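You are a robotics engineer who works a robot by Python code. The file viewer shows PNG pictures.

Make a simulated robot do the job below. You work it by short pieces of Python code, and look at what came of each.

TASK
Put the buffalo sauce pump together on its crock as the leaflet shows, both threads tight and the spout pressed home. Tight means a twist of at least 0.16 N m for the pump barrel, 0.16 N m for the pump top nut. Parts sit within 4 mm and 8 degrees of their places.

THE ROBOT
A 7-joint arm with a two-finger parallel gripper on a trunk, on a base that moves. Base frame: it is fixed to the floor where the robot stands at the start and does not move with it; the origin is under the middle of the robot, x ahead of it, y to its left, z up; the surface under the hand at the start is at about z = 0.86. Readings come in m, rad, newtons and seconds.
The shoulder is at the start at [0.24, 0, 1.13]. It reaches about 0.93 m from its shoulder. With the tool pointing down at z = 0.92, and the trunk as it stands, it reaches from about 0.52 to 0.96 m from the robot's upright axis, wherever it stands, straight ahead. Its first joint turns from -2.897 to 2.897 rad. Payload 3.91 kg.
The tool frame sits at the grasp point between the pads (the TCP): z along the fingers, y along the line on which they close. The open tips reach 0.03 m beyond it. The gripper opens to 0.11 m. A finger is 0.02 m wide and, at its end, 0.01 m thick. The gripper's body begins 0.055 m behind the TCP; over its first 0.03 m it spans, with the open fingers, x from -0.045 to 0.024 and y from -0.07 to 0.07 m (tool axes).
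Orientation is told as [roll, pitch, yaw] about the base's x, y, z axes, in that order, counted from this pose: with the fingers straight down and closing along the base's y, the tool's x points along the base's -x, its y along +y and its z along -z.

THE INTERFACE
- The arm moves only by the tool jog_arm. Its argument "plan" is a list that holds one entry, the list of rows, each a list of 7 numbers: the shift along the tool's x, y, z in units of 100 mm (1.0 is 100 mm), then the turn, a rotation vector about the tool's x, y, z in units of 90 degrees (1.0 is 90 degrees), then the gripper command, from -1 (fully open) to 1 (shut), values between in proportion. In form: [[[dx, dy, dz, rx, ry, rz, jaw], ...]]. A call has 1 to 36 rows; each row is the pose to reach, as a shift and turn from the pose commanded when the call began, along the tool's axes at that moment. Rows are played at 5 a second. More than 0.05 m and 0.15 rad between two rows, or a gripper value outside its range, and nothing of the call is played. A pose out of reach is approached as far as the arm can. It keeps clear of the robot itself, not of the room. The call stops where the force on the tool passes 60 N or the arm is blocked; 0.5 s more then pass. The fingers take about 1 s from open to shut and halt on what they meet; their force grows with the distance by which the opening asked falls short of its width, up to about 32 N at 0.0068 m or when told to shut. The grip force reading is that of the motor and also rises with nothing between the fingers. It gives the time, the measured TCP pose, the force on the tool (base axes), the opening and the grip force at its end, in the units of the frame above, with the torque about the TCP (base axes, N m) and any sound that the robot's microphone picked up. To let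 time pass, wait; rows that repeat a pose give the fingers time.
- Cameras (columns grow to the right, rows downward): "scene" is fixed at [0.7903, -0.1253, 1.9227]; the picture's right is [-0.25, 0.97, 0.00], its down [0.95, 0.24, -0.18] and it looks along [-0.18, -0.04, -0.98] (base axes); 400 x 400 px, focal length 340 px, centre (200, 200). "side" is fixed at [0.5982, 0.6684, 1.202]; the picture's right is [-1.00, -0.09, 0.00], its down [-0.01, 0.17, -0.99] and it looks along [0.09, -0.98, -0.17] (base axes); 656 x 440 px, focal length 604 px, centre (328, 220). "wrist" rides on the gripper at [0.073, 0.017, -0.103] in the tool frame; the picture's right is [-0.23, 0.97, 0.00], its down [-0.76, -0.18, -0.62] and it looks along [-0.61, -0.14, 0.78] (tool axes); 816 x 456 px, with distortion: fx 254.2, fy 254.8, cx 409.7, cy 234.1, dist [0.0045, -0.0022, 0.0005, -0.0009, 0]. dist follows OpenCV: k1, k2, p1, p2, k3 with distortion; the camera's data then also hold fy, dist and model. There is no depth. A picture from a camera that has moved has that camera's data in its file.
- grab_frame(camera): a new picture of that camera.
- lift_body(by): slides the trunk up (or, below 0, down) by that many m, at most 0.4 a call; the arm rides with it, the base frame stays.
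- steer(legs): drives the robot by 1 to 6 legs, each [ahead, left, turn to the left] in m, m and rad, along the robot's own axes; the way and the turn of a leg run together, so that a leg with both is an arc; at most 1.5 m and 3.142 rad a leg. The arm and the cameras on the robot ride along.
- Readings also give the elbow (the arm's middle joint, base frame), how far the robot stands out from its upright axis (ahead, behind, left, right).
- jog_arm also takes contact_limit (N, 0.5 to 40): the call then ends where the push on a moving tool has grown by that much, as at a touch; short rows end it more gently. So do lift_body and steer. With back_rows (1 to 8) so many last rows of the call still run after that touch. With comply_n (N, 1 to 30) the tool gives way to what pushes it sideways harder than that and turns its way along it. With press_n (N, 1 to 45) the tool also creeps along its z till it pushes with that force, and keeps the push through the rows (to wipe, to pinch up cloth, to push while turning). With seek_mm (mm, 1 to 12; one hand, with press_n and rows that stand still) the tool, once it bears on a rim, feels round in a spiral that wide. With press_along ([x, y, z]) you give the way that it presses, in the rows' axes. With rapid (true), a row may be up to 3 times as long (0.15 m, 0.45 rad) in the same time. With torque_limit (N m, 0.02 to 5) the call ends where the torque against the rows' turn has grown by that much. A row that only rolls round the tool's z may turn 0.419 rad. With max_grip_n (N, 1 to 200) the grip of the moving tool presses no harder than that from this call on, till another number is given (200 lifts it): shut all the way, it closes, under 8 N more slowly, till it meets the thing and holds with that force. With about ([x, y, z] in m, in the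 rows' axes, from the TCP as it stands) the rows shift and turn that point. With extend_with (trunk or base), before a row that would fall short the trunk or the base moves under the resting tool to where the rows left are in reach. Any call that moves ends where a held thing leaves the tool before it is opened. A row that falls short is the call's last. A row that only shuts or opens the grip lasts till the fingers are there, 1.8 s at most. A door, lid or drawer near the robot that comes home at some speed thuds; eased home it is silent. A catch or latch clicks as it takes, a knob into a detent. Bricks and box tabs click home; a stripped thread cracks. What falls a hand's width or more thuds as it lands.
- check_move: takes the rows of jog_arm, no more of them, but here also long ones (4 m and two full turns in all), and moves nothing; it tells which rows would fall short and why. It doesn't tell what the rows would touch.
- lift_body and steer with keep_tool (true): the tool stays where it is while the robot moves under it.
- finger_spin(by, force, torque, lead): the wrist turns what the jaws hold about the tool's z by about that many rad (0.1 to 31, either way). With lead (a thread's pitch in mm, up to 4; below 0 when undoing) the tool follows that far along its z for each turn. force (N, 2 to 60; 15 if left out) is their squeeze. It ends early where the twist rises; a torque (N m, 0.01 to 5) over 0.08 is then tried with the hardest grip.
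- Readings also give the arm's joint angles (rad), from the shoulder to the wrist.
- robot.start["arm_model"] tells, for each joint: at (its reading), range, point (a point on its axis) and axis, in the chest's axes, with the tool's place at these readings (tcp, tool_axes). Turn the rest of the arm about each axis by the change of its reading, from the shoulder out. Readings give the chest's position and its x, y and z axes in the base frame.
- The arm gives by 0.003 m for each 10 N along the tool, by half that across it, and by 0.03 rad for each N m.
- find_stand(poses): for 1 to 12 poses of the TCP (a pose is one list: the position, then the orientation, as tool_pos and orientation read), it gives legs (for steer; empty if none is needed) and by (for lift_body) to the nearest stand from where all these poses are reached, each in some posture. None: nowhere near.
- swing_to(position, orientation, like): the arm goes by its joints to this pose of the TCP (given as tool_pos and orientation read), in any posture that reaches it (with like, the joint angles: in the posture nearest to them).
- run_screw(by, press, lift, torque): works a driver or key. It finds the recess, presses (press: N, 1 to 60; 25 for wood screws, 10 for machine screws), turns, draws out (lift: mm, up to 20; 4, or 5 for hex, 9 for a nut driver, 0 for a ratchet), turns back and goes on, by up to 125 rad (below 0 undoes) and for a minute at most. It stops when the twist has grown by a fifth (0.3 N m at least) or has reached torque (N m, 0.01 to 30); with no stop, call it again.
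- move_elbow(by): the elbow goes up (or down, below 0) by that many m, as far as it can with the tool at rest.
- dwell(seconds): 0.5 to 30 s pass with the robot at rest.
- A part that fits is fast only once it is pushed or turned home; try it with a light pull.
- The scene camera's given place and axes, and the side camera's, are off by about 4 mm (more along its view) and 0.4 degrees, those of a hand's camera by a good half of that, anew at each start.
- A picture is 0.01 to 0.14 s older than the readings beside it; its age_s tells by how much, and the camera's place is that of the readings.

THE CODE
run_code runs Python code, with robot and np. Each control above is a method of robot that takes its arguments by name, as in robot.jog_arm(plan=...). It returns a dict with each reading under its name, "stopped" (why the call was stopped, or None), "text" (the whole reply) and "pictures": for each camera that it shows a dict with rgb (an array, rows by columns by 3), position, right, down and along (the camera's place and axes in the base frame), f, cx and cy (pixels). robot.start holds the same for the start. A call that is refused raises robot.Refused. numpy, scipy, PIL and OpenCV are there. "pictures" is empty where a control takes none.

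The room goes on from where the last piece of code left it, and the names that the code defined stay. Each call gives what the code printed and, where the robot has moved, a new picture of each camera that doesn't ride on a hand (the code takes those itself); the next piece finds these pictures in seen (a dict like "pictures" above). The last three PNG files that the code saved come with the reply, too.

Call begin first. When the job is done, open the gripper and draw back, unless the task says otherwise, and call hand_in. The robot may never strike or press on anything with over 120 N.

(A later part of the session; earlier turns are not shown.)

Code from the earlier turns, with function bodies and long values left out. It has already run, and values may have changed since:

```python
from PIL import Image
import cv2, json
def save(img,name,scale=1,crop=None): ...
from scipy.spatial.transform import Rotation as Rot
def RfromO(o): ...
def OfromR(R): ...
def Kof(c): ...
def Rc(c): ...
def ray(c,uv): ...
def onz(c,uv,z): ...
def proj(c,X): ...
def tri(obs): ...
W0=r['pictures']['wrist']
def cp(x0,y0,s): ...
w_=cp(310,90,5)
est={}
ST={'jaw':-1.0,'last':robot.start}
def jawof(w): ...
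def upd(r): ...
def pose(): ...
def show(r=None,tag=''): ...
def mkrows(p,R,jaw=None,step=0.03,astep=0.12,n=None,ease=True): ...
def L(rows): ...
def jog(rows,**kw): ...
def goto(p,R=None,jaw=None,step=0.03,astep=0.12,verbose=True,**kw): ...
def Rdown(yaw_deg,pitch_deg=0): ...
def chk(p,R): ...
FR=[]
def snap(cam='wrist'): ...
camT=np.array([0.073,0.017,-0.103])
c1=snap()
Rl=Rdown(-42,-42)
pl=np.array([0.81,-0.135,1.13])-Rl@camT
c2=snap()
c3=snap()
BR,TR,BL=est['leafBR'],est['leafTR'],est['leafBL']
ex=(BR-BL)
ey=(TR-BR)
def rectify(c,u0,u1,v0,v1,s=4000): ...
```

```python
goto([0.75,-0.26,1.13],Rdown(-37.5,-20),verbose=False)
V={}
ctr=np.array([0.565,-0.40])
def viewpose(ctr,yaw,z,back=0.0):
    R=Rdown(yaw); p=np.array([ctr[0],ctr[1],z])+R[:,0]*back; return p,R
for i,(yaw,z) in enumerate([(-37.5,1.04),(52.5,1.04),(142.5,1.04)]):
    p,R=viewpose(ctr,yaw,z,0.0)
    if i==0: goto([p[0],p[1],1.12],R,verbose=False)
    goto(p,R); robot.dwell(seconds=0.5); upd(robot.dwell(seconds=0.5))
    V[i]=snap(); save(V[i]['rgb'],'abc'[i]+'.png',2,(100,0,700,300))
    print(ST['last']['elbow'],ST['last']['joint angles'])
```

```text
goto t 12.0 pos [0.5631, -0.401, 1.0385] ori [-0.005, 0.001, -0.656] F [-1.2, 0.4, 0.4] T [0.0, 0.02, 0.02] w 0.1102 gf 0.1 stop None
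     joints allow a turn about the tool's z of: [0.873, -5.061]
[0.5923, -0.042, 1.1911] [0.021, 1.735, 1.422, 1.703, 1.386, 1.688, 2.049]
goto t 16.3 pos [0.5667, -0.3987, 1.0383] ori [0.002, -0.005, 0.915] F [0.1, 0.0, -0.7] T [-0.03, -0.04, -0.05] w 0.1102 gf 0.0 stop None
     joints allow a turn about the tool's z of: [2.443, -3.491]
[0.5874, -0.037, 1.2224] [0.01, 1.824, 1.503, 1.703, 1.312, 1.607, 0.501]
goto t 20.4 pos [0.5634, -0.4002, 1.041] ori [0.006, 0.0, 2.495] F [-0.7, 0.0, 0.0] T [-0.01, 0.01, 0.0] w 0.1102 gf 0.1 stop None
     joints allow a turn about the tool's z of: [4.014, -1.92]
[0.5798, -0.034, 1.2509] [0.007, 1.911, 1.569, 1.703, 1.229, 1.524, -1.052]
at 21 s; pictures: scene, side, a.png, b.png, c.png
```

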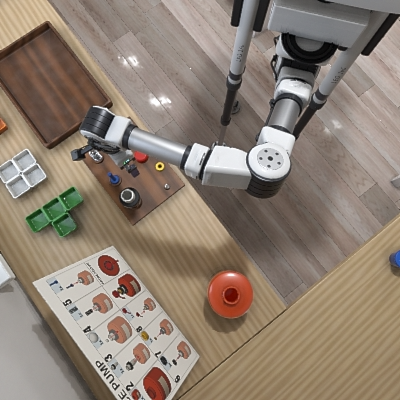

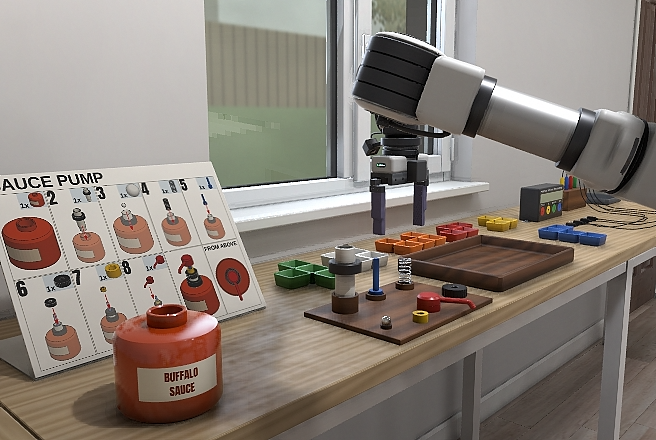

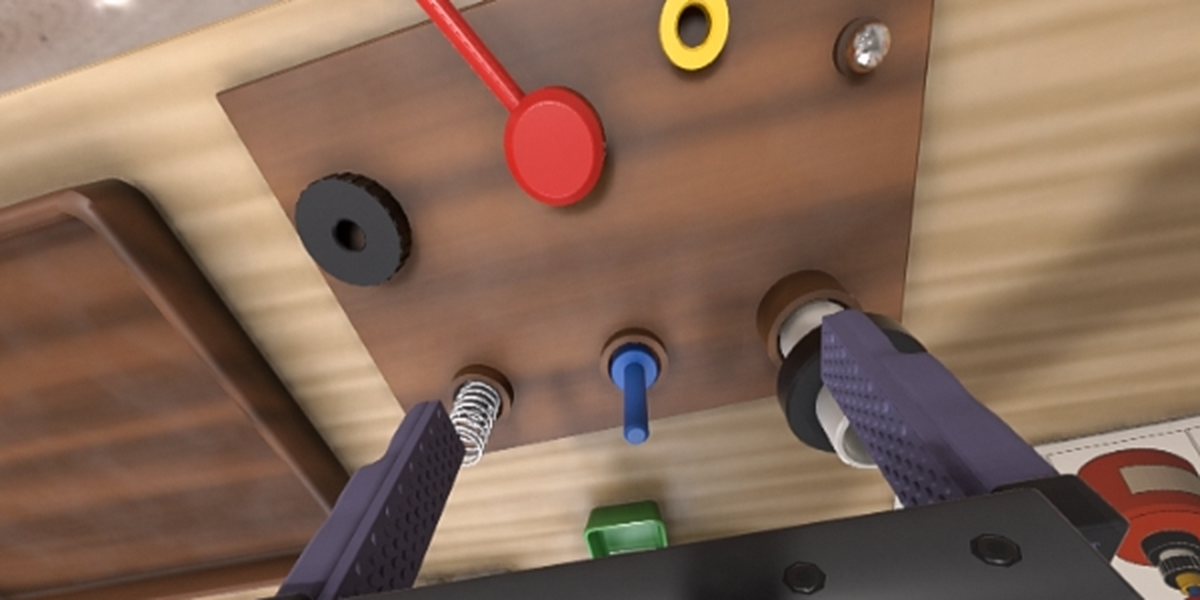

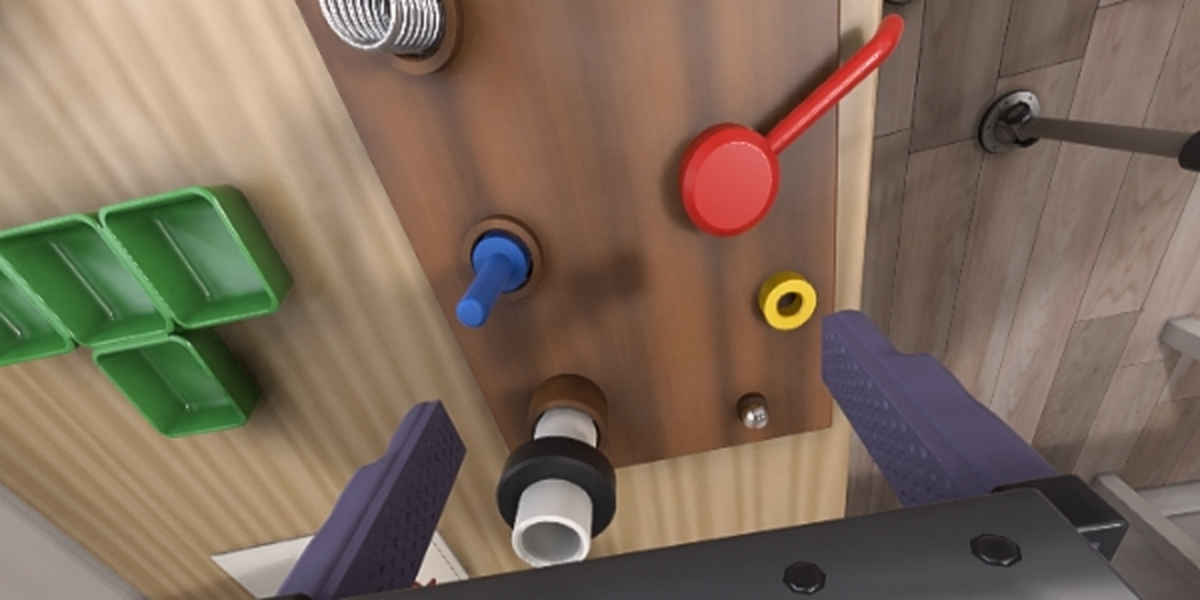

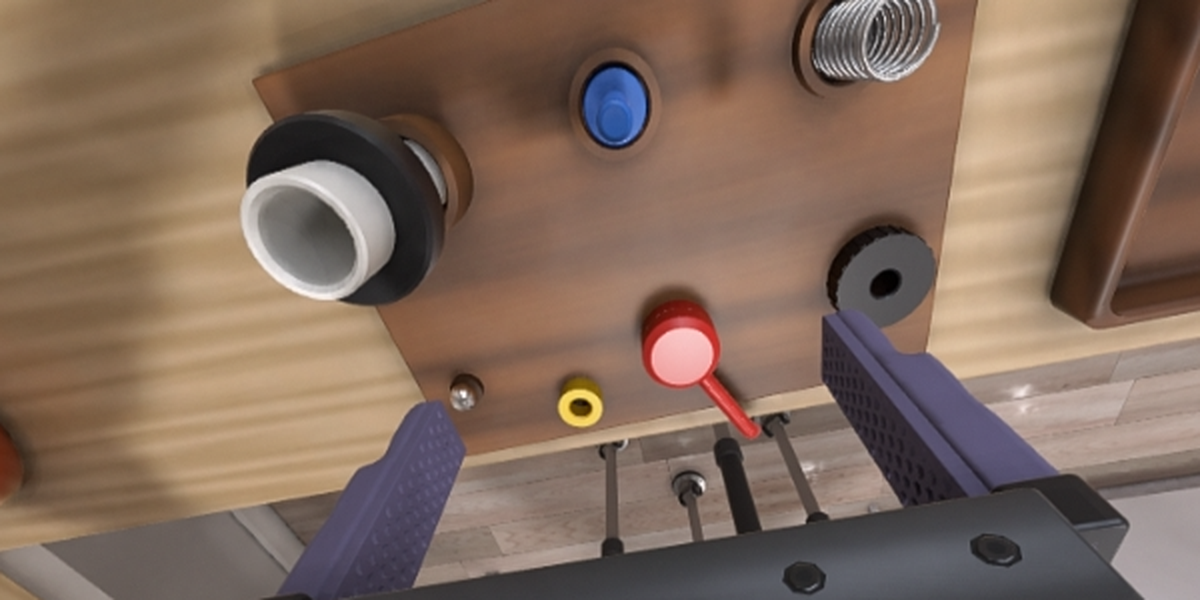

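```python
p,R=viewpose(ctr,232.5,1.04); goto(p,R); upd(robot.dwell(seconds=0.5)); V[3]=snap(); save(V[3]['rgb'],'a.png',2,(100,0,700,300))
p,R=viewpose([0.60,-0.375],142.5,1.07); goto(p,R); upd(robot.dwell(seconds=0.5)); V[4]=snap(); save(V[4]['rgb'],'b.png',2,(100,0,700,300))
for c in [c1,c2,c3]+[V[i] for i in range(5)]:
    p,R=c['tool']; print(R.T@(c['position']-p),R.T@c['along'],R.T@c['right'],c['age_s'])
```

```text
goto t 24.7 pos [0.5661, -0.4, 1.0394] ori [0.001, -0.002, -2.222] F [0.0, 0.3, -1.1] T [0.0, 0.02, 0.01] w 0.1102 gf 0.1 stop None
     joints allow a turn about the tool's z of: [5.585, -0.349]
goto t 28.4 pos [0.5995, -0.3755, 1.0688] ori [-0.004, -0.003, 2.485] F [0.0, 0.4, 0.1] T [0.0, 0.0, 0.0] w 0.1102 gf 0.1 stop None
     joints allow a turn about the tool's z of: [4.014, -2.094]
[ 0.0736  0.0166 -0.1021] [-0.6067 -0.1424  0.7821] [-0.2277  0.9737  0.0006] 0.027
[ 0.0718  0.0165 -0.1041] [-0.607  -0.1444  0.7814] [-0.2276  0.9738  0.0032] 0.054
[ 0.0727  0.0177 -0.1013] [-0.6065 -0.141   0.7826] [-0.2271  0.9739 -0.0007] 0.044
[ 0.0723  0.0179 -0.1034] [-0.6061 -0.1429  0.7824] [-0.2291  0.9735  0.0003] 0.057
[ 0.0743  0.0177 -0.1025] [-0.6067 -0.1386  0.7827] [-0.226   0.9741 -0.0026] 0.026
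[ 0.0741  0.0163 -0.1027] [-0.6075 -0.1395  0.7819] [-0.226   0.9741 -0.002 ] 0.029
[ 0.0732  0.0168 -0.1027] [-0.6065 -0.1418  0.7823] [-0.2271  0.9739  0.0005] 0.036
[ 0.073   0.0167 -0.1042] [-0.6062 -0.1431  0.7823] [-0.226   0.9742  0.0032] 0.053
at 29 s; pictures: scene, side, a.png, b.png
```

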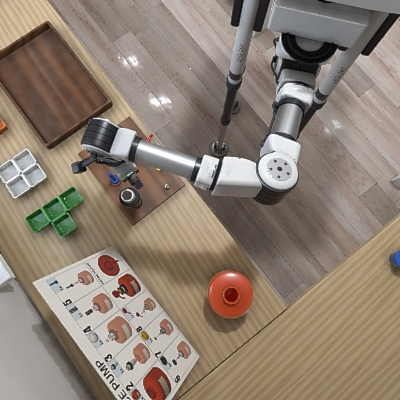

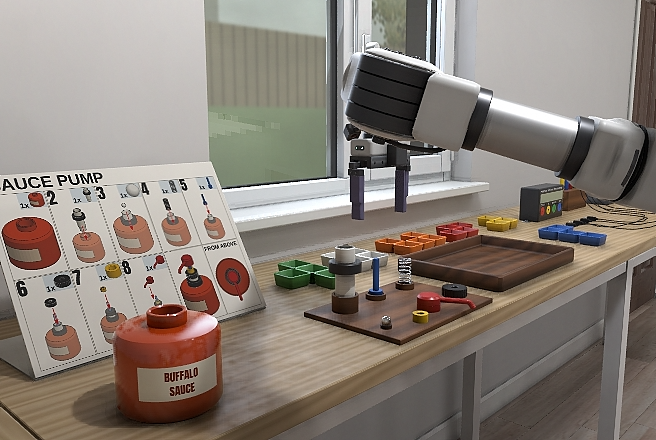

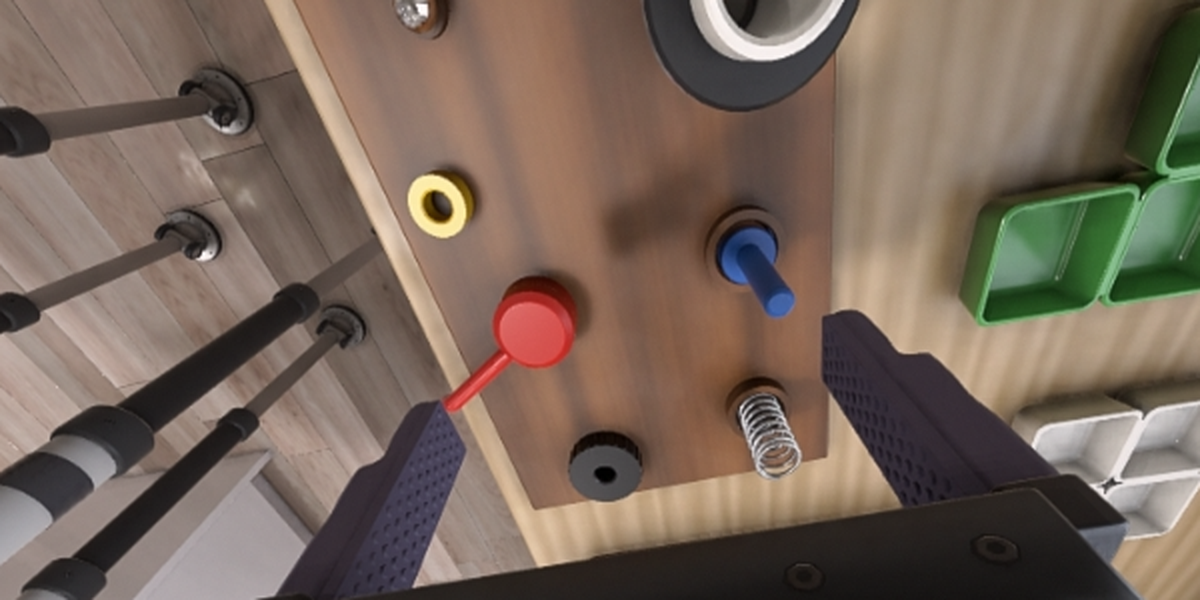

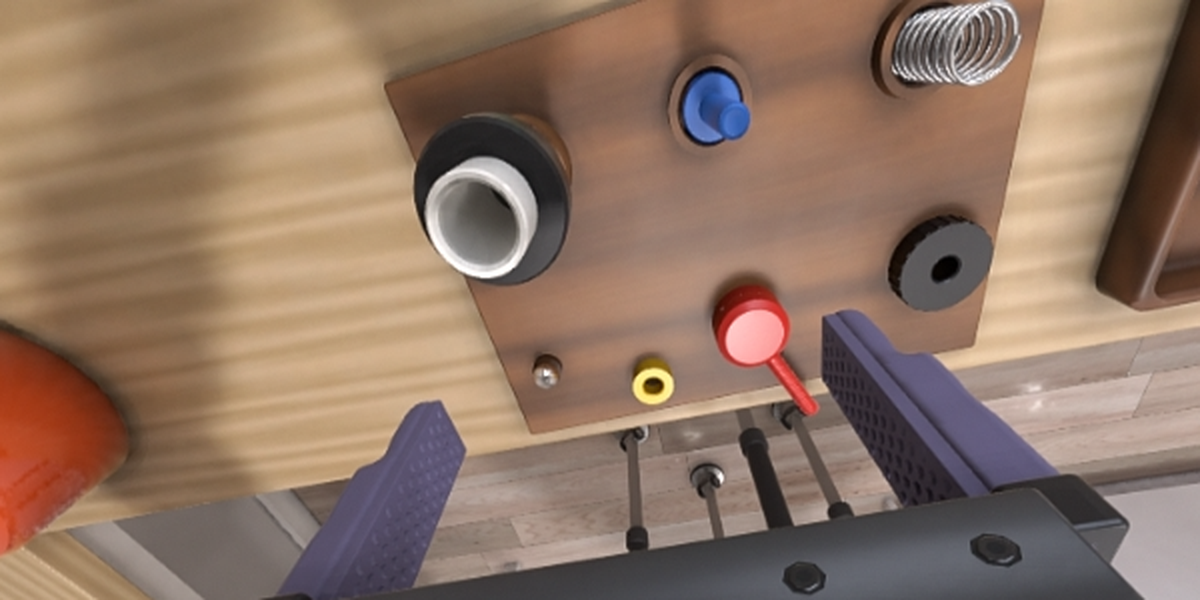

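```python
from scipy.optimize import least_squares
q=cp(100,0,2); q1=cp(0,0,1.7)
views={'W0':W0,'c1':c1,**{i:V[i] for i in range(5)}}
W0['tool']=(np.array(robot.start['tool_pos']),RfromO(robot.start['orientation']))
O={'nut':{'W0':w_(281,346),'c1':q1(421,97),0:q(349,234),2:q(885,284),3:q(604,474),4:q(945,268)},
'yellow':{'W0':w_(804,448),0:q(693,24),1:q(790,304),2:q(580,406),3:q(437,206),4:q(653,385)},
'spout':{'W0':w_(600,460),0:q(553,149),1:q(732,185),2:q(682,356),3:q(532,332),4:q(753,336)},
'piston':{'W0':w_(489,805),'c1':q1(645,250),0:q(636,435),1:q(470,312),2:q(614,116),3:q(780,302),4:q(734,121)},
'barrel':{'c1':q1(820,222),1:q(551,540),2:q(305,238),4:q(477,224)},
'ball':{'W0':w_(929,568),0:q(870,45),1:q(755,415),2:q(462,396),4:q(545,375)},
'bc1':{'W0':w_(248,85),0:q(217,95),3:q(533,510),4:q(974,345)},
'bc2':{1:q(831,428),4:q(531,434)},
'bc3':{2:q(252,80),4:q(385,85)},
}
def corr(c,h):
    R=Rc(c).T  # cam->base
    R2=R@Rot.from_rotvec(h[3:6]).as_matrix()
    d=dict(c); d['position']=np.array(c['position'])+R@h[:3]; d['right'],d['down'],d['along']=R2.T
    return d
def fromtool(c):
    p,R=c['tool']; d=dict(c); d['position']=p+R@np.array([0.0731,0.017,-0.1029])
    a=np.array([-0.6066,-0.1415,0.7823]); rr=np.array([-0.2271,0.9739,0.0]); d['along']=R@a; d['right']=R@rr; d['down']=R@np.cross(a,rr); return d
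keys=list(O)
for mode in('cam','tool'):
    vv={k:(c if mode=='cam' else fromtool(c)) for k,c in views.items()}
    def res(x):
        h=x[:6]; out=[]
        cc={k:corr(c,h) for k,c in vv.items()}
        for i,k in enumerate(keys):
            X=x[6+3*i:9+3*i]
            for v,uv in O[k].items(): out+=list(proj(cc[v],X)-uv)
        out+=list(h[:3]/0.003*0.4)+list(h[3:]/0.005*0.4)
        return np.array(out)
    x0=np.r_[np.zeros(6),np.concatenate([est[k] for k in keys])]
    s=least_squares(res,x0,x_scale=0.001)
    print(mode,'rms',np.sqrt(np.mean(s.fun**2)),'h',s.x[:6])
    for i,k in enumerate(keys): print('  ',k,s.x[6+3*i:9+3*i])
    if mode=='cam': H=s.x[:6].copy(); E={k:s.x[6+3*i:9+3*i].copy() for i,k in enumerate(keys)}
```

```text
cam rms 0.43718509782091625 h [-0.002   0.0013 -0.0007  0.0021 -0.0027  0.001 ]
   nut [ 0.4554 -0.4753  0.8874]
   yellow [ 0.5292 -0.3185  0.8844]
   spout [ 0.5107 -0.3844  0.8967]
   piston [ 0.6058 -0.4451  0.9473]
   barrel [ 0.6595 -0.3658  0.9831]
   ball [ 0.5873 -0.2789  0.8822]
   bc1 [ 0.3858 -0.4642  0.871 ]
   bc2 [ 0.5657 -0.2256  0.87  ]
   bc3 [ 0.7312 -0.3523  0.8691]
tool rms 0.6286300763434537 h [-0.0016  0.0022 -0.0005  0.0042 -0.0055  0.0047]
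   nut [ 0.4556 -0.4745  0.8891]
   yellow [ 0.5297 -0.3189  0.8863]
   spout [ 0.5114 -0.3843  0.8992]
   piston [ 0.6053 -0.445   0.9501]
   barrel [ 0.6586 -0.367   0.9859]
   ball [ 0.5874 -0.2798  0.8839]
   bc1 [ 0.3859 -0.4633  0.8725]
   bc2 [ 0.5675 -0.2308  0.8761]
   bc3 [ 0.7279 -0.3556  0.8765]
at 29 s; pictures: none, as the robot has not moved
```

```python
from scipy.ndimage import map_coordinates, gaussian_filter
def circ(X,r,n=72,a0=0,a1=360):
    a=np.radians(np.linspace(a0,a1,n,endpoint=(a1-a0)<360)); return np.array(X)+np.c_[r*np.cos(a),r*np.sin(a),0*a]
def samp(c,uv):
    if 'f32' not in c: c['f32']=c['rgb'].astype(np.float32)
    return np.stack([map_coordinates(c['f32'][...,k],[uv[...,1]-0.5,uv[...,0]-0.5],order=1,mode='nearest') for k in range(3)],-1)
def edges(c,pts3,w=2.5,closed=True):
    p=proj(c,pts3); t=np.roll(p,-1,0)-np.roll(p,1,0) if closed else np.gradient(p,axis=0)
    n=np.c_[t[:,1],-t[:,0]]; n/=np.linalg.norm(n,axis=1)[:,None]
    s=np.arange(-w-0.75,w+0.76,0.125)
    I=samp(c,p[:,None]+n[:,None]*s[None,:,None])
    g=np.linalg.norm(I[:,12:]-I[:,:-12],axis=2); ss=s[6:-6]
    k=g.argmax(1); ok=(k>0)&(k<len(ss)-1)&(p[:,0]>3)&(p[:,1]>3)&(p[:,0]<c['rgb'].shape[1]-3)&(p[:,1]<c['rgb'].shape[0]-3)
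    return p+n*ss[k][:,None],n,g.max(1)*ok
def overlay(c,curves,name=None,box=None,scale=6,pts=None,ret=False):
    ps=[np.atleast_2d(proj(c,cv)) for cv in curves]
    if box is None:
        a=np.vstack(ps); m=12; box=[int(max(0,a[:,0].min()-m)),int(max(0,a[:,1].min()-m)),int(min(c['rgb'].shape[1],a[:,0].max()+m)),int(min(c['rgb'].shape[0],a[:,1].max()+m))]
    im=c['rgb'][box[1]:box[3],box[0]:box[2]]
    if scale is None: scale=450/max(im.shape[:2])
    im=np.array(Image.fromarray(im).resize((int(im.shape[1]*scale),int(im.shape[0]*scale)),Image.BICUBIC))
    for p in ps:
        for u in p: cv2.circle(im,(int(round((u[0]-box[0])*scale-0.5)),int(round((u[1]-box[1])*scale-0.5))),1,(0,255,0),-1)
    if name: Image.fromarray(im).save(name)
    return im
def sheet(ims,name,cols=3):
    h=max(i.shape[0] for i in ims);w=max(i.shape[1] for i in ims);rows=(len(ims)+cols-1)//cols
    S=np.zeros((rows*h,min(cols,len(ims))*w,3),np.uint8)
    for k,i in enumerate(ims): S[(k//cols)*h:(k//cols)*h+i.shape[0],(k%cols)*w:(k%cols)*w+i.shape[1]]=i
    Image.fromarray(S).save(name)
C={'yellow':dict(r=[0.0115,0.0052],v=['W0',0,1,2,3,4]),'nut':dict(r=[0.0225,0.006],v=['W0','c1',0,2,3,4]),'barrel':dict(r=[0.0175,0.0135],v=['c1',1,2,3,4]),'spout':dict(r=[0.0155],v=[2,4])}
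ims=[]
for k in C:
    for v in C[k]['v'][-3:]:
        ims.append(overlay(corr(views[v],H),[circ(E[k],r,36) for r in C[k]['r']],scale=None))
sheet(ims,'a.png',4)
```

```text
at 29 s; pictures: a.png
```

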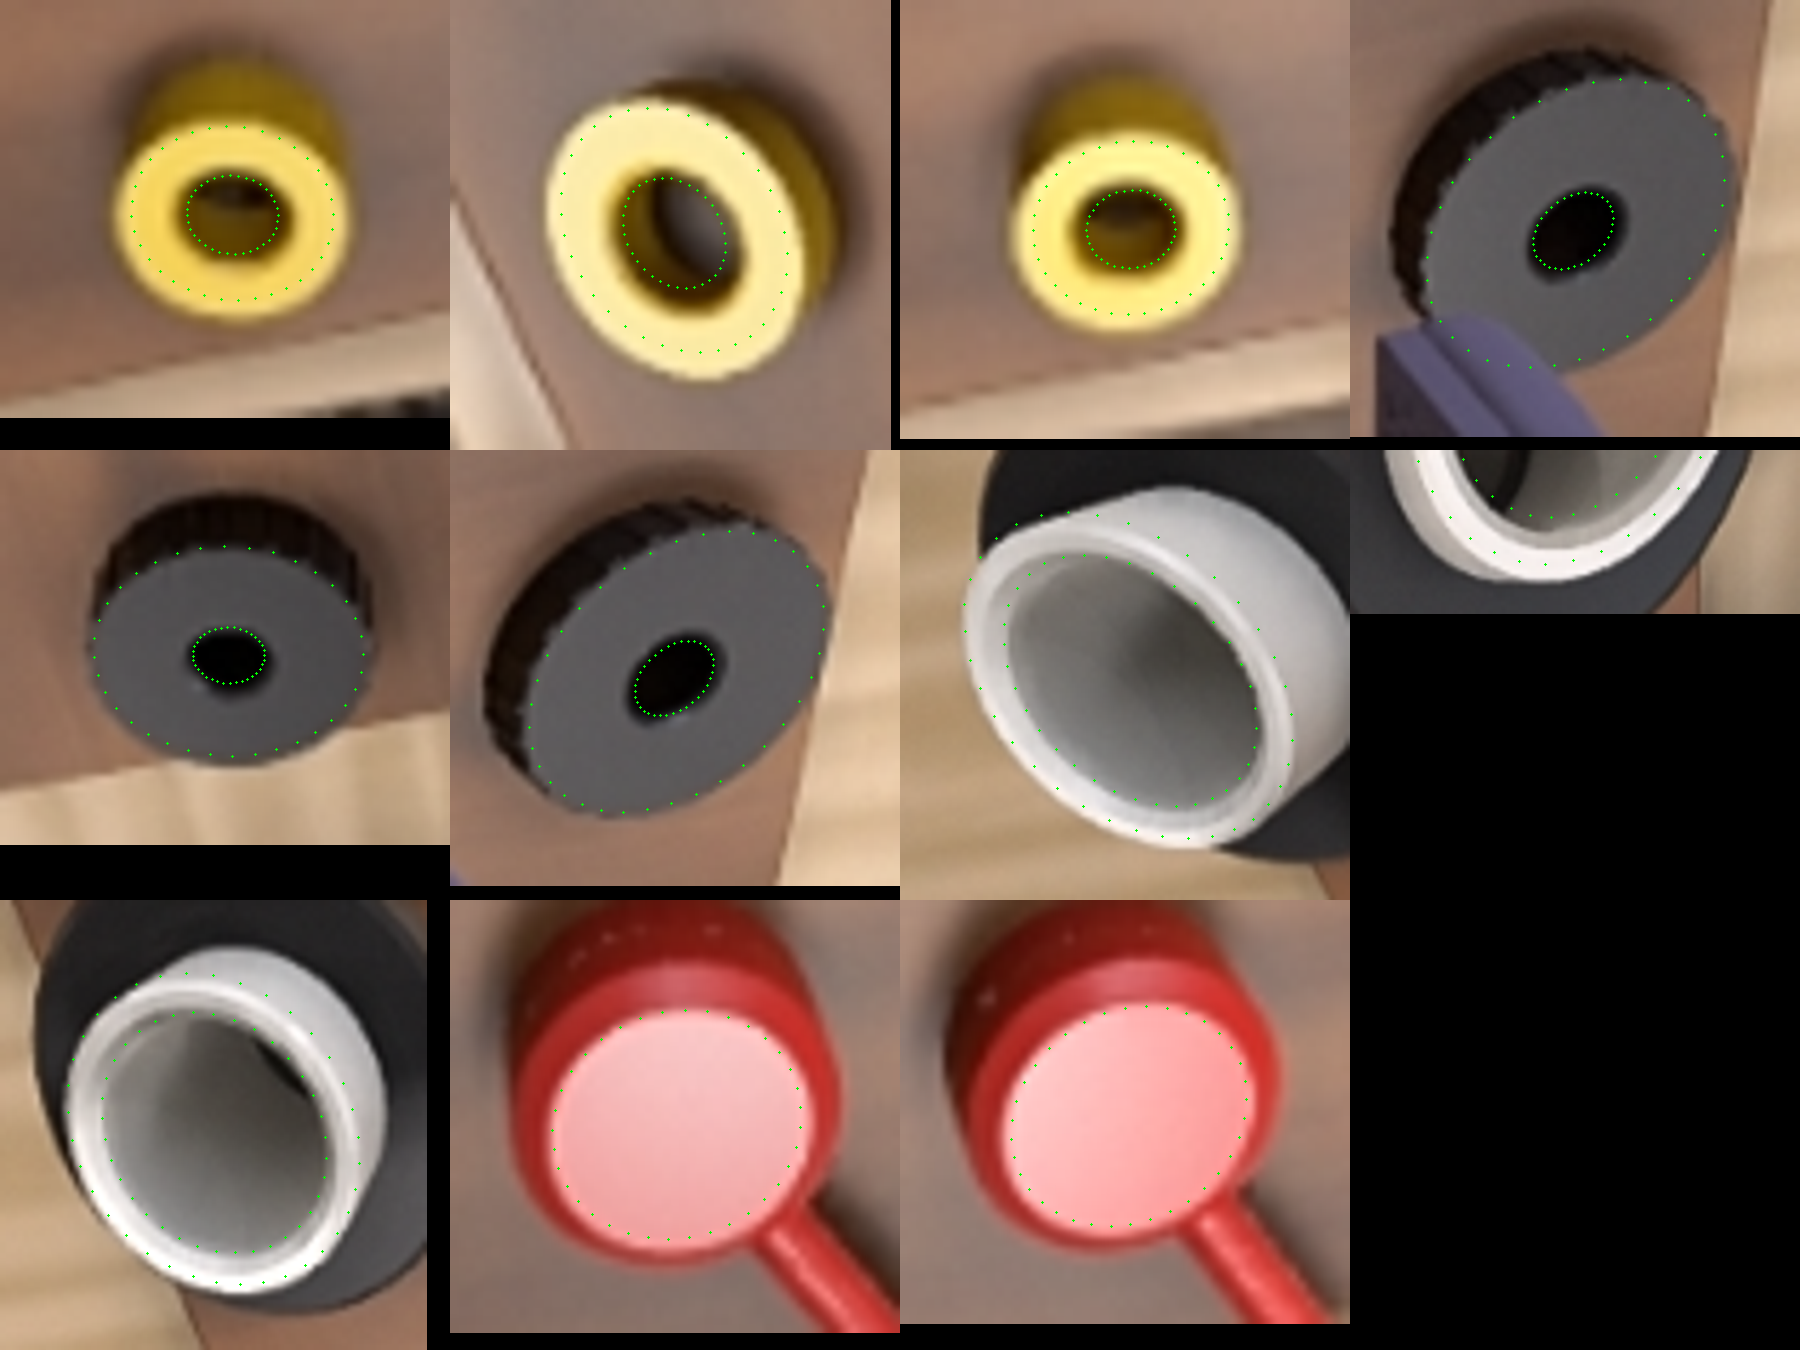

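```python
C={'yellow':dict(r=[0.0132,0.0066],v=['W0',0,1,2,3,4]),'nut':dict(r=[0.0232,0.0068],v=['W0','c1',0,2,3,4]),'barrel':dict(r=[0.018],v=['c1',1,2,3,4]),'spout':dict(r=[0.016],v=[2,4])}
def bundle(C,E,H,views,fixH=False,it=4,pervew=0,w0=2.0,thr=25):
    ks=list(C); x=np.r_[H,np.concatenate([np.r_[E[k],C[k]['r']] for k in ks])]
    vs=sorted({v for k in ks for v in C[k]['v']},key=str); nx=len(x)
    if pervew: x=np.r_[x,np.zeros(6*len(vs))]
    def unpack(x):
        h=H if fixH else x[:6]; i=6; D={}
        for k in ks:
            n=len(C[k]['r']); D[k]=(x[i:i+3],x[i+3:i+3+n]); i+=3+n
        cc={v:corr(views[v],h+(x[nx+6*j:nx+6*j+6] if pervew else 0)) for j,v in enumerate(vs)}
        return h,D,cc
    for t in range(it):
        h,D,cc=unpack(x); M=[]
        for k in ks:
            for v in C[k]['v']:
                samp(views[v],np.zeros((1,2)));cc[v]['f32']=views[v]['f32']
                for j,r in enumerate(D[k][1]):
                    e,n,g=edges(cc[v],circ(D[k][0],r,48),w=w0 if t<2 else 1.2); ok=g>thr
                    M.append((k,v,j,e,n,ok))
        def res(x):
            h,D,cc=unpack(x); o=[]
            for k,v,j,e,n,ok in M: o.append((((proj(cc[v],circ(D[k][0],D[k][1][j],48))-e)*n).sum(1))[ok])
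            o.append(x[:3]/0.003*0.3);o.append(x[3:6]/0.005*0.3)
            if pervew: o.append((x[nx:].reshape(-1,6)/np.array([.0005]*3+[.0015]*3)*pervew).ravel())
            return np.concatenate(o)
        s=least_squares(res,x,x_scale=0.001,loss='soft_l1',f_scale=0.3); x=s.x
    h,D,cc=unpack(x); print('med',np.median(abs(s.fun)),'n',len(s.fun),'h',h)
    for k in ks: print('  ',k,D[k][0],D[k][1])
    if pervew:
        for j,v in enumerate(vs): print('   view',v,x[nx+6*j:nx+6*j+6])
    return h,D,cc
h,D,cc=bundle(C,E,H,views)
h2,D2,cc2=bundle(C,E,H,views,pervew=0.6)
ims=[]
for k in C:
    for v in C[k]['v'][-4:]:
        ims.append(overlay(cc[v],[circ(D[k][0],r,36) for r in D[k][1]],scale=None))
sheet(ims,'a.png',4)
```

```text
med 0.20847436165698202 n 1364 h [-0.0023  0.0134 -0.0173  0.0002 -0.0026  0.0021]
   yellow [ 0.5294 -0.3185  0.9061] [0.0131 0.0066]
   nut [ 0.4554 -0.4753  0.9086] [0.0238 0.0073]
   barrel [ 0.6592 -0.3663  1.0054] [0.0176]
   spout [ 0.5103 -0.384   0.917 ] [0.0165]
med 0.17502956069938472 n 1421 h [-0.002   0.0001 -0.0001  0.0005 -0.003   0.0012]
   yellow [ 0.5294 -0.3189  0.8851] [0.013  0.0066]
   nut [ 0.4556 -0.4752  0.8877] [0.0237 0.0073]
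   barrel [ 0.6588 -0.3664  0.9842] [0.0175]
   spout [ 0.5106 -0.3843  0.8969] [0.0164]
   view 0 [-0.0002  0.0001 -0.0001 -0.0001 -0.0002 -0.0003]
   view 1 [-0.0006 -0.      0.0001  0.0002 -0.0005 -0.0002]
   view 2 [ 0.0001 -0.0001  0.0001 -0.0002 -0.0005 -0.0004]
   view 3 [-0.0002 -0.0002 -0.      0.0008  0.0003 -0.0006]
   view 4 [ 0.0002 -0.      0.0003 -0.0002  0.001   0.0015]
   view W0 [ 0.      0.      0.     -0.0003  0.0001  0.0005]
   view c1 [ 0.0003  0.0002 -0.0008 -0.      0.0001  0.0001]
at 29 s; pictures: a.png
```

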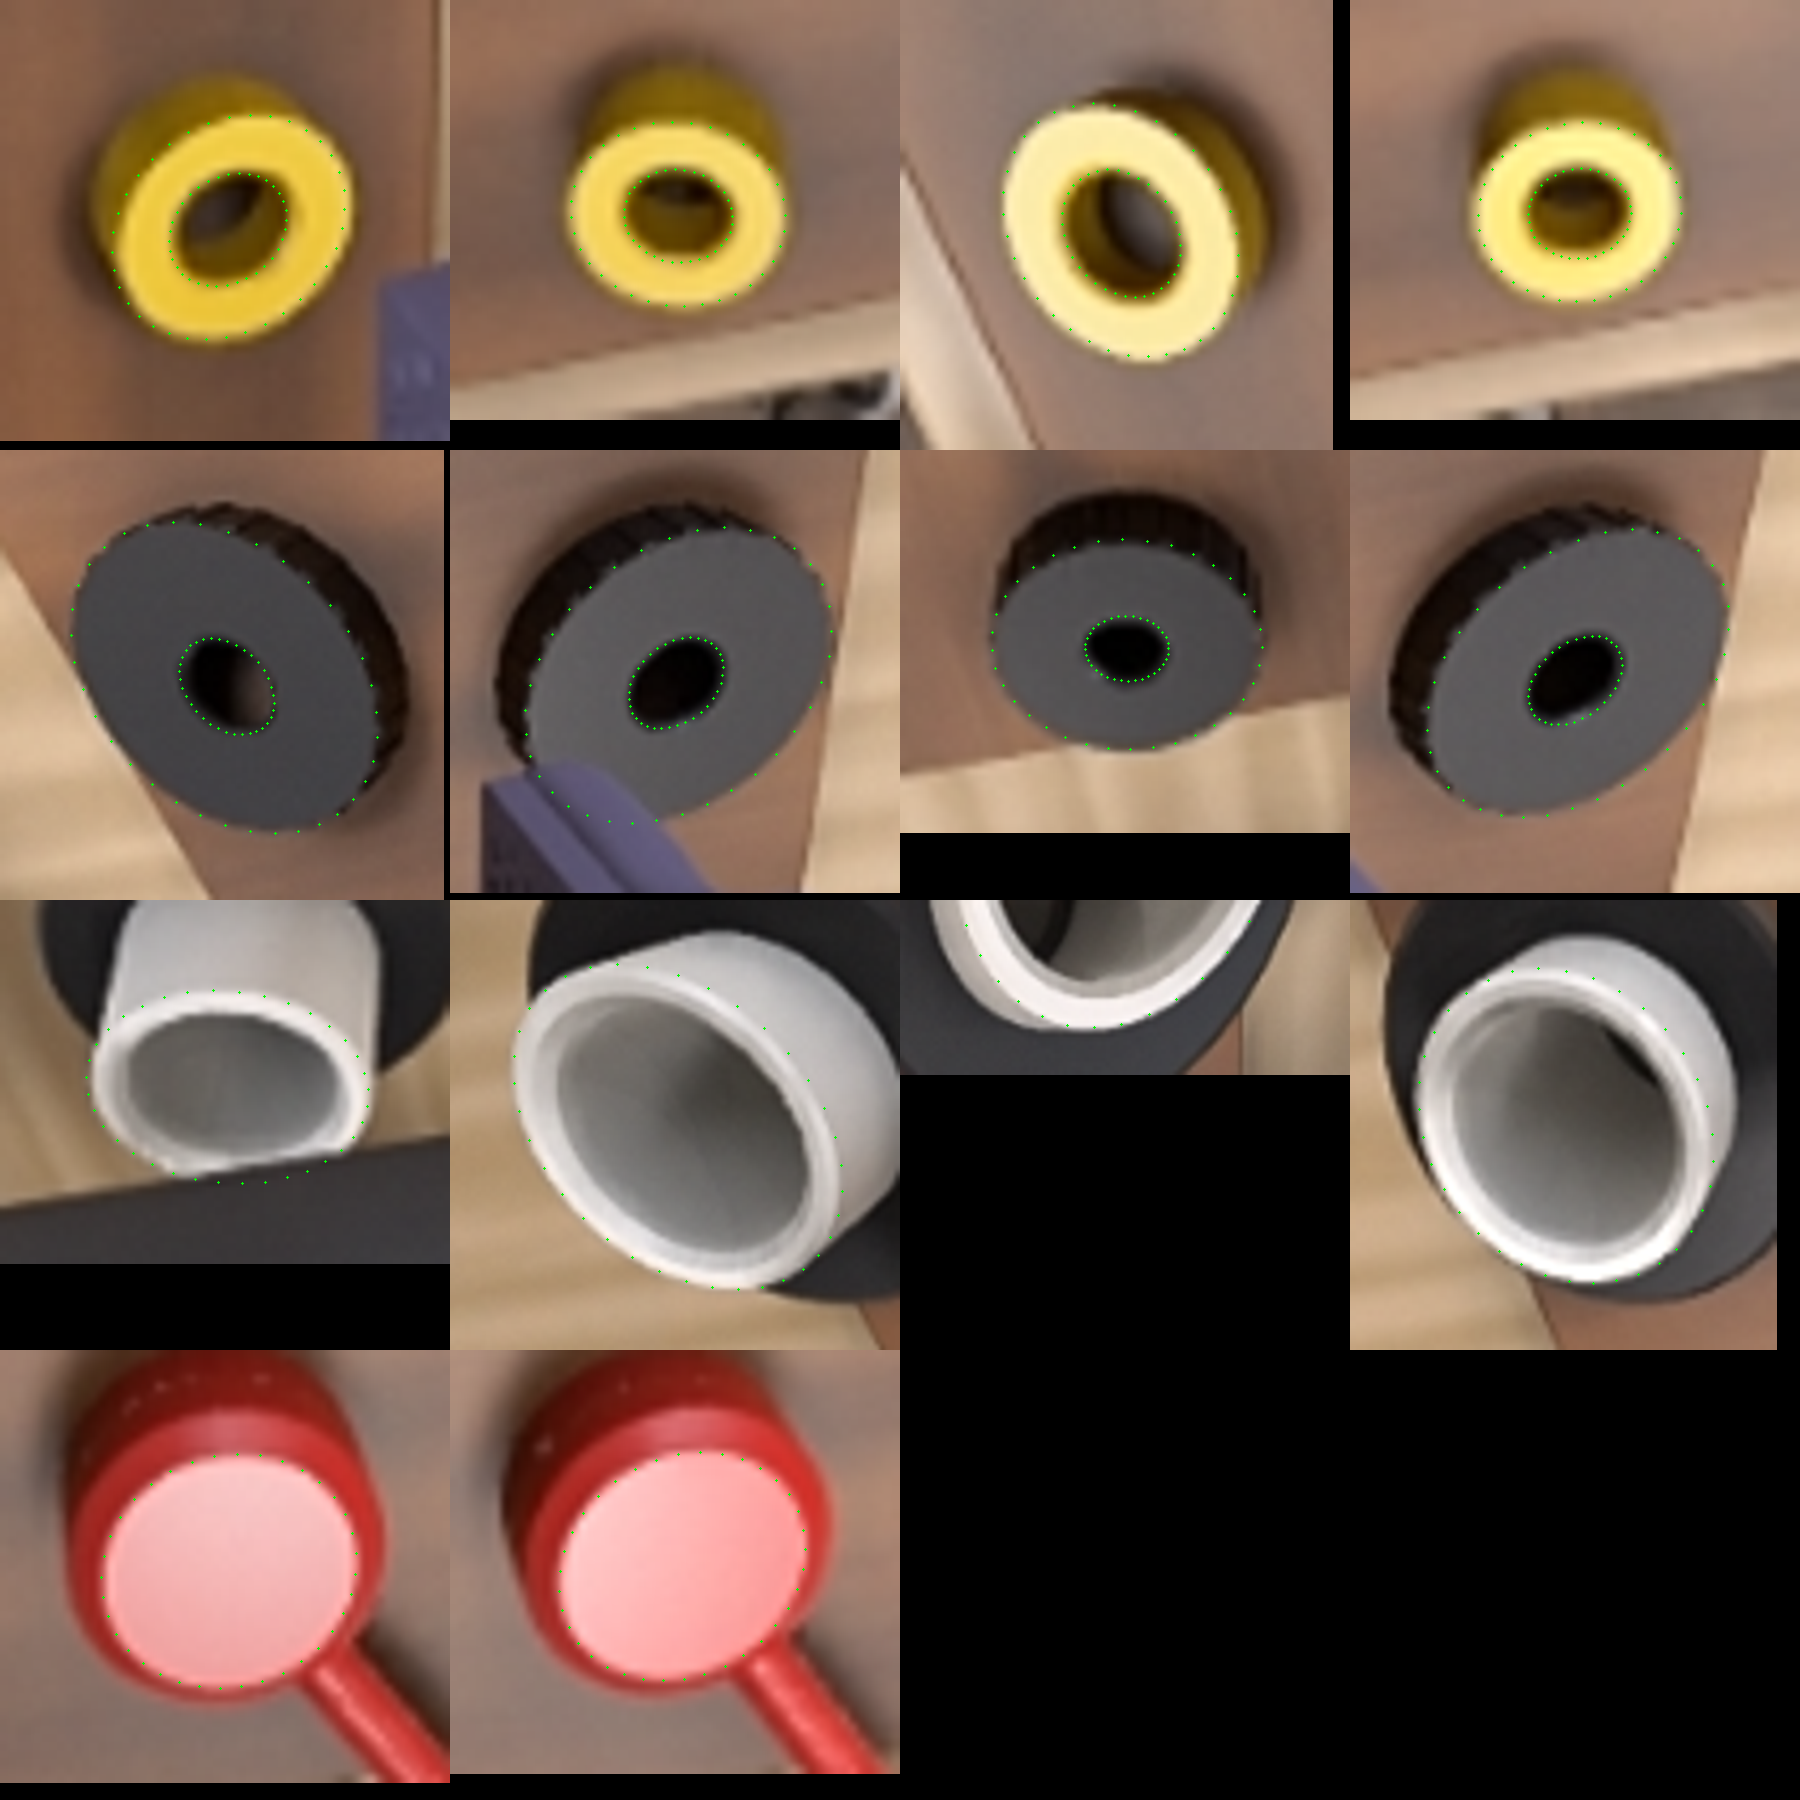

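```python
H=h2.copy()
for k in D2: E[k]=D2[k][0].copy()
goto([0.62,-0.36,1.12],Rdown(142.5),verbose=False)
ims=[]
for i,(yaw,z) in enumerate([(142.5,1.08),(52.5,1.07),(-37.5,1.07)]):
    p,R=viewpose([0.855,-0.019],yaw,z,-0.01)
    if i==0: goto([p[0],p[1],1.12],R,verbose=False)
    goto(p,R); upd(robot.dwell(seconds=0.5))
    views['k%d'%i]=snap(); save(views['k%d'%i]['rgb'],'abc'[i]+'.png',3,(220,0,620,300))
    print(ST['last']['elbow'],ST['last']['joint angles'])
```

```text
goto t 33.8 pos [0.8456, -0.0098, 1.0789] ori [0.006, -0.005, 2.486] F [-0.3, -1.0, -0.2] T [0.0, -0.01, 0.01] w 0.1102 gf 0.1 stop None
     joints allow a turn about the tool's z of: [2.967, -3.142]
[0.5465, 0.1744, 1.2118] [-0.616, 1.791, 1.445, 1.236, 1.395, 1.763, 0.005]
goto t 37.6 pos [0.8616, -0.0124, 1.0711] ori [0.001, -0.006, 0.913] F [-0.5, -1.1, 0.2] T [0.01, 0.0, -0.01] w 0.1102 gf 0.0 stop None
     joints allow a turn about the tool's z of: [1.396, -4.712]
[0.5566, 0.1614, 1.1981] [-0.572, 1.754, 1.424, 1.168, 1.464, 1.778, 1.607]
goto t 41.1 pos [0.8628, -0.0235, 1.0701] ori [0.001, -0.003, -0.504] F [-0.1, -0.3, -0.6] T [-0.01, 0.05, -0.03] w 0.1102 gf 0.1 stop None
     out of reach, approached as far as the arm can: row 14 (row 14: joint 7 at its end (1 is at the shoulder); short by 0.001 m and 0.157 rad) | joints allow a turn about the tool's z of: [0.0, -5.934]
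[0.5618, 0.1556, 1.1778] [-0.541, 1.693, 1.328, 1.161, 1.555, 1.838, 3.004]
at 42 s; pictures: scene, side, a.png, b.png, c.png
```

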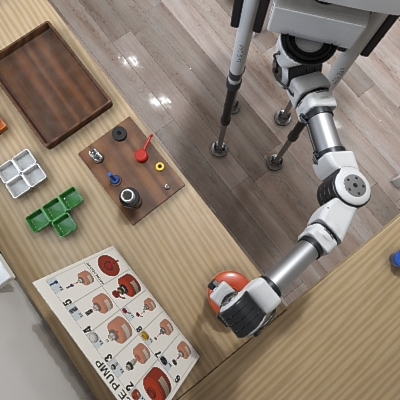

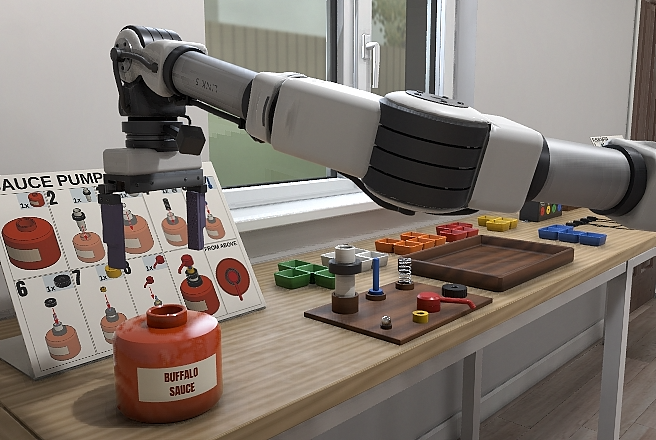

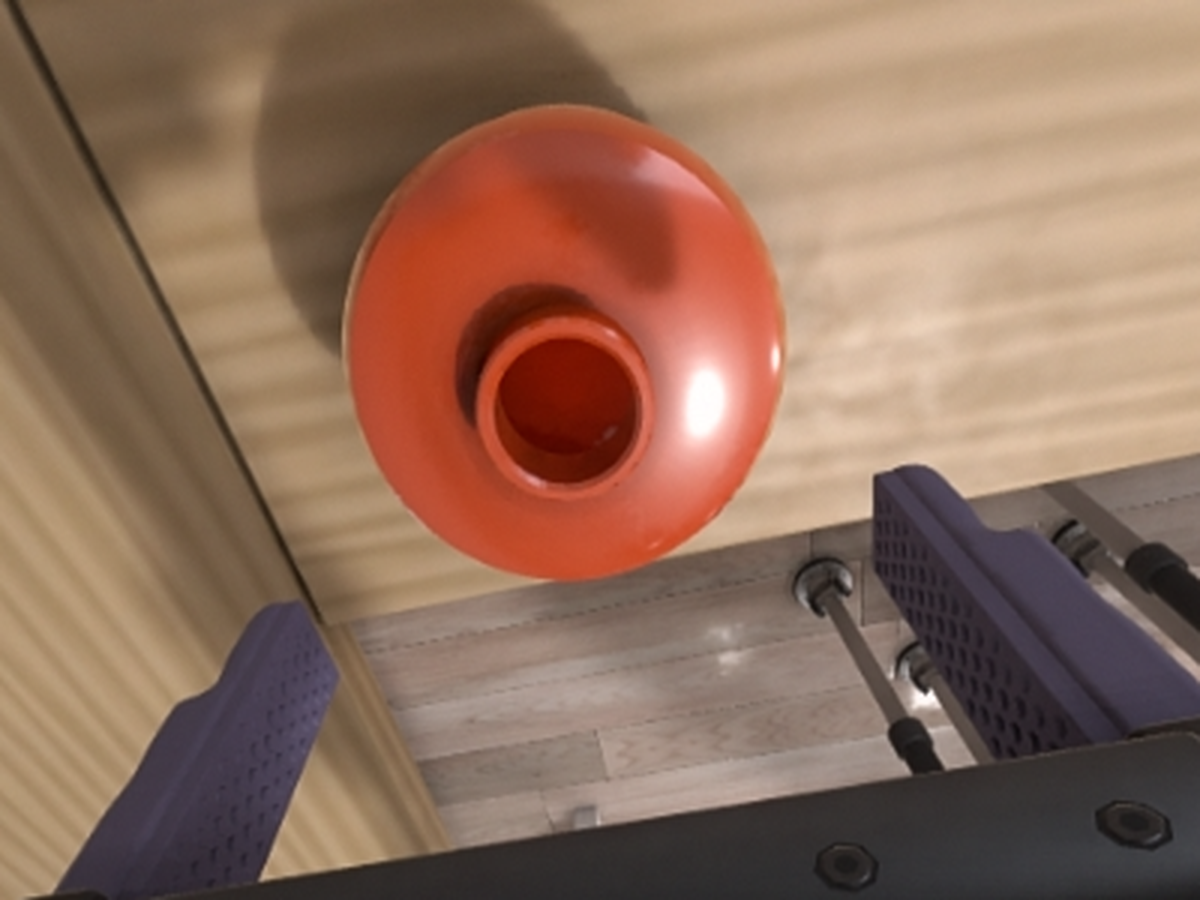

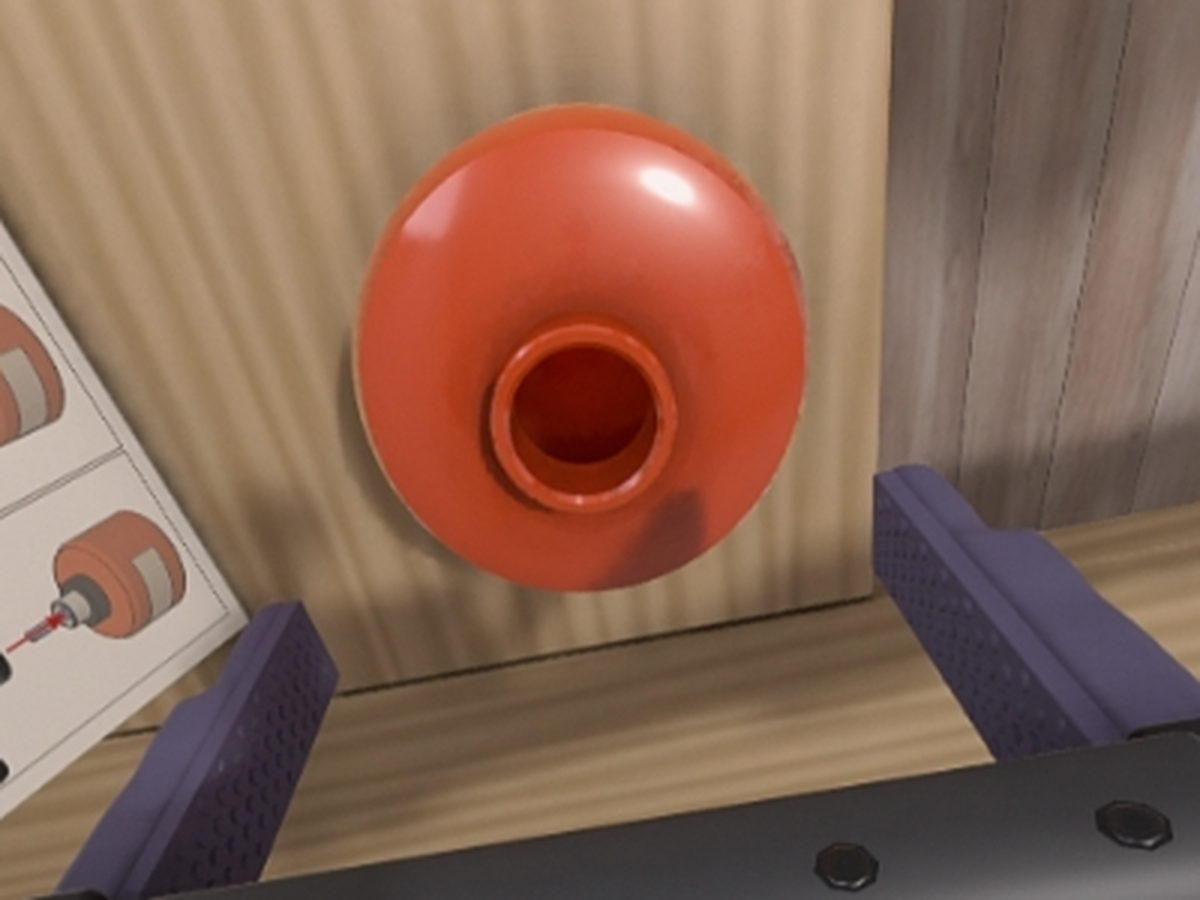

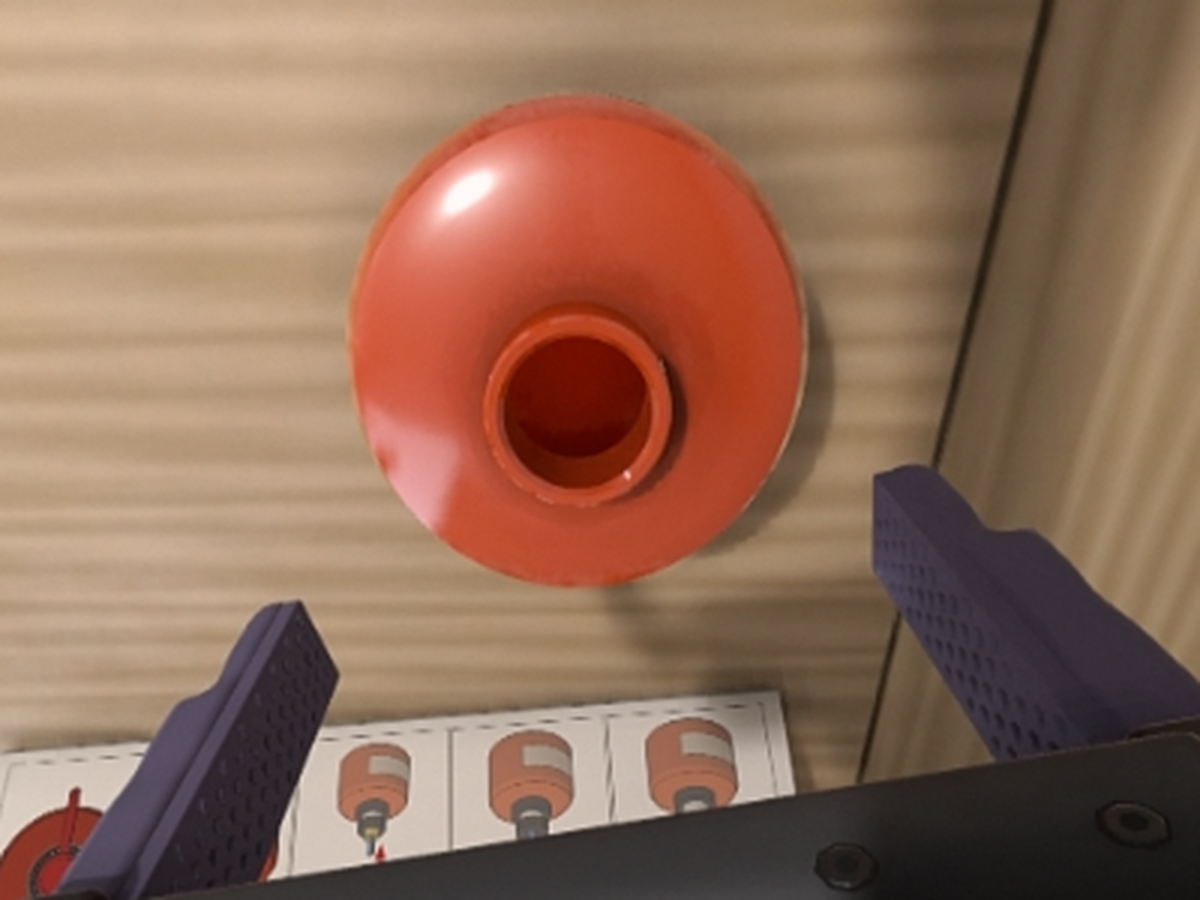

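```python
k_=cp(220,0,3)
X,e=tri([(corr(views['k0'],H),k_(567,409)),(corr(views['k1'],H),k_(583,418)),(corr(views['k2'],H),k_(577,411))]);print(X,e)
E['crock']=X
CK={'crock':dict(r=[0.019],v=['k0','k1','k2'])}
h,Dk,cc=bundle(CK,E,H,views,fixH=True)
E['crock']=Dk['crock'][0]
ims=[overlay(cc[v],[circ(Dk['crock'][0],r,36) for r in [Dk['crock'][1][0],0.024]],scale=None) for v in CK['crock']['v']]
sheet(ims,'a.png')
# camera in the tool frame
Ts=[];Rs=[]
for c in FR:
    p,R=c['tool']; Ts.append(R.T@(c['position']-p)); Rs.append(R.T@Rc(c).T)
camT=np.mean(Ts,0); camR=Rot.from_matrix(Rs).mean().as_matrix(); print(camT,np.std(Ts,0));print(camR)
def toolcam(c):
    d=dict(c); d['position']=camT; d['right'],d['down'],d['along']=camR.T; return corr(d,H)
tc=toolcam(views['k2'])
for uv in [k_(300,601),k_(339,676),k_(874,476),k_(873,568)]:
    o,v=ray(tc,uv); sg=-1 if uv[0]<400 else 1
    print(o+v*(sg*0.055-o[1])/v[1], o+v*(0.03-o[2])/v[2])
```

```text
[ 0.8546 -0.0176  0.9747] [array([0.6, 0.6]), array([-1.8,  0.9]), array([ 0. , -1.4])]
med 0.29739254829969175 n 100 h [-0.002   0.0001 -0.0001  0.0005 -0.003   0.0012]
   crock [ 0.854  -0.0168  0.9763] [0.0196]
[ 0.0731  0.017  -0.1029] [0.0013 0.0006 0.0008]
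[[-0.2272 -0.7617 -0.6067]
 [ 0.9739 -0.1774 -0.1419]
 [ 0.0004 -0.6231  0.7821]]
[ 0.0096 -0.055   0.0274] [ 0.0083 -0.0564  0.03  ]
[-0.0092 -0.055   0.0272] [-0.011  -0.0565  0.03  ]
[0.0101 0.055  0.027 ] [0.0086 0.0559 0.03  ]
[-0.0085  0.055   0.0269] [-0.0105  0.056   0.03  ]
at 42 s; pictures: a.png
```

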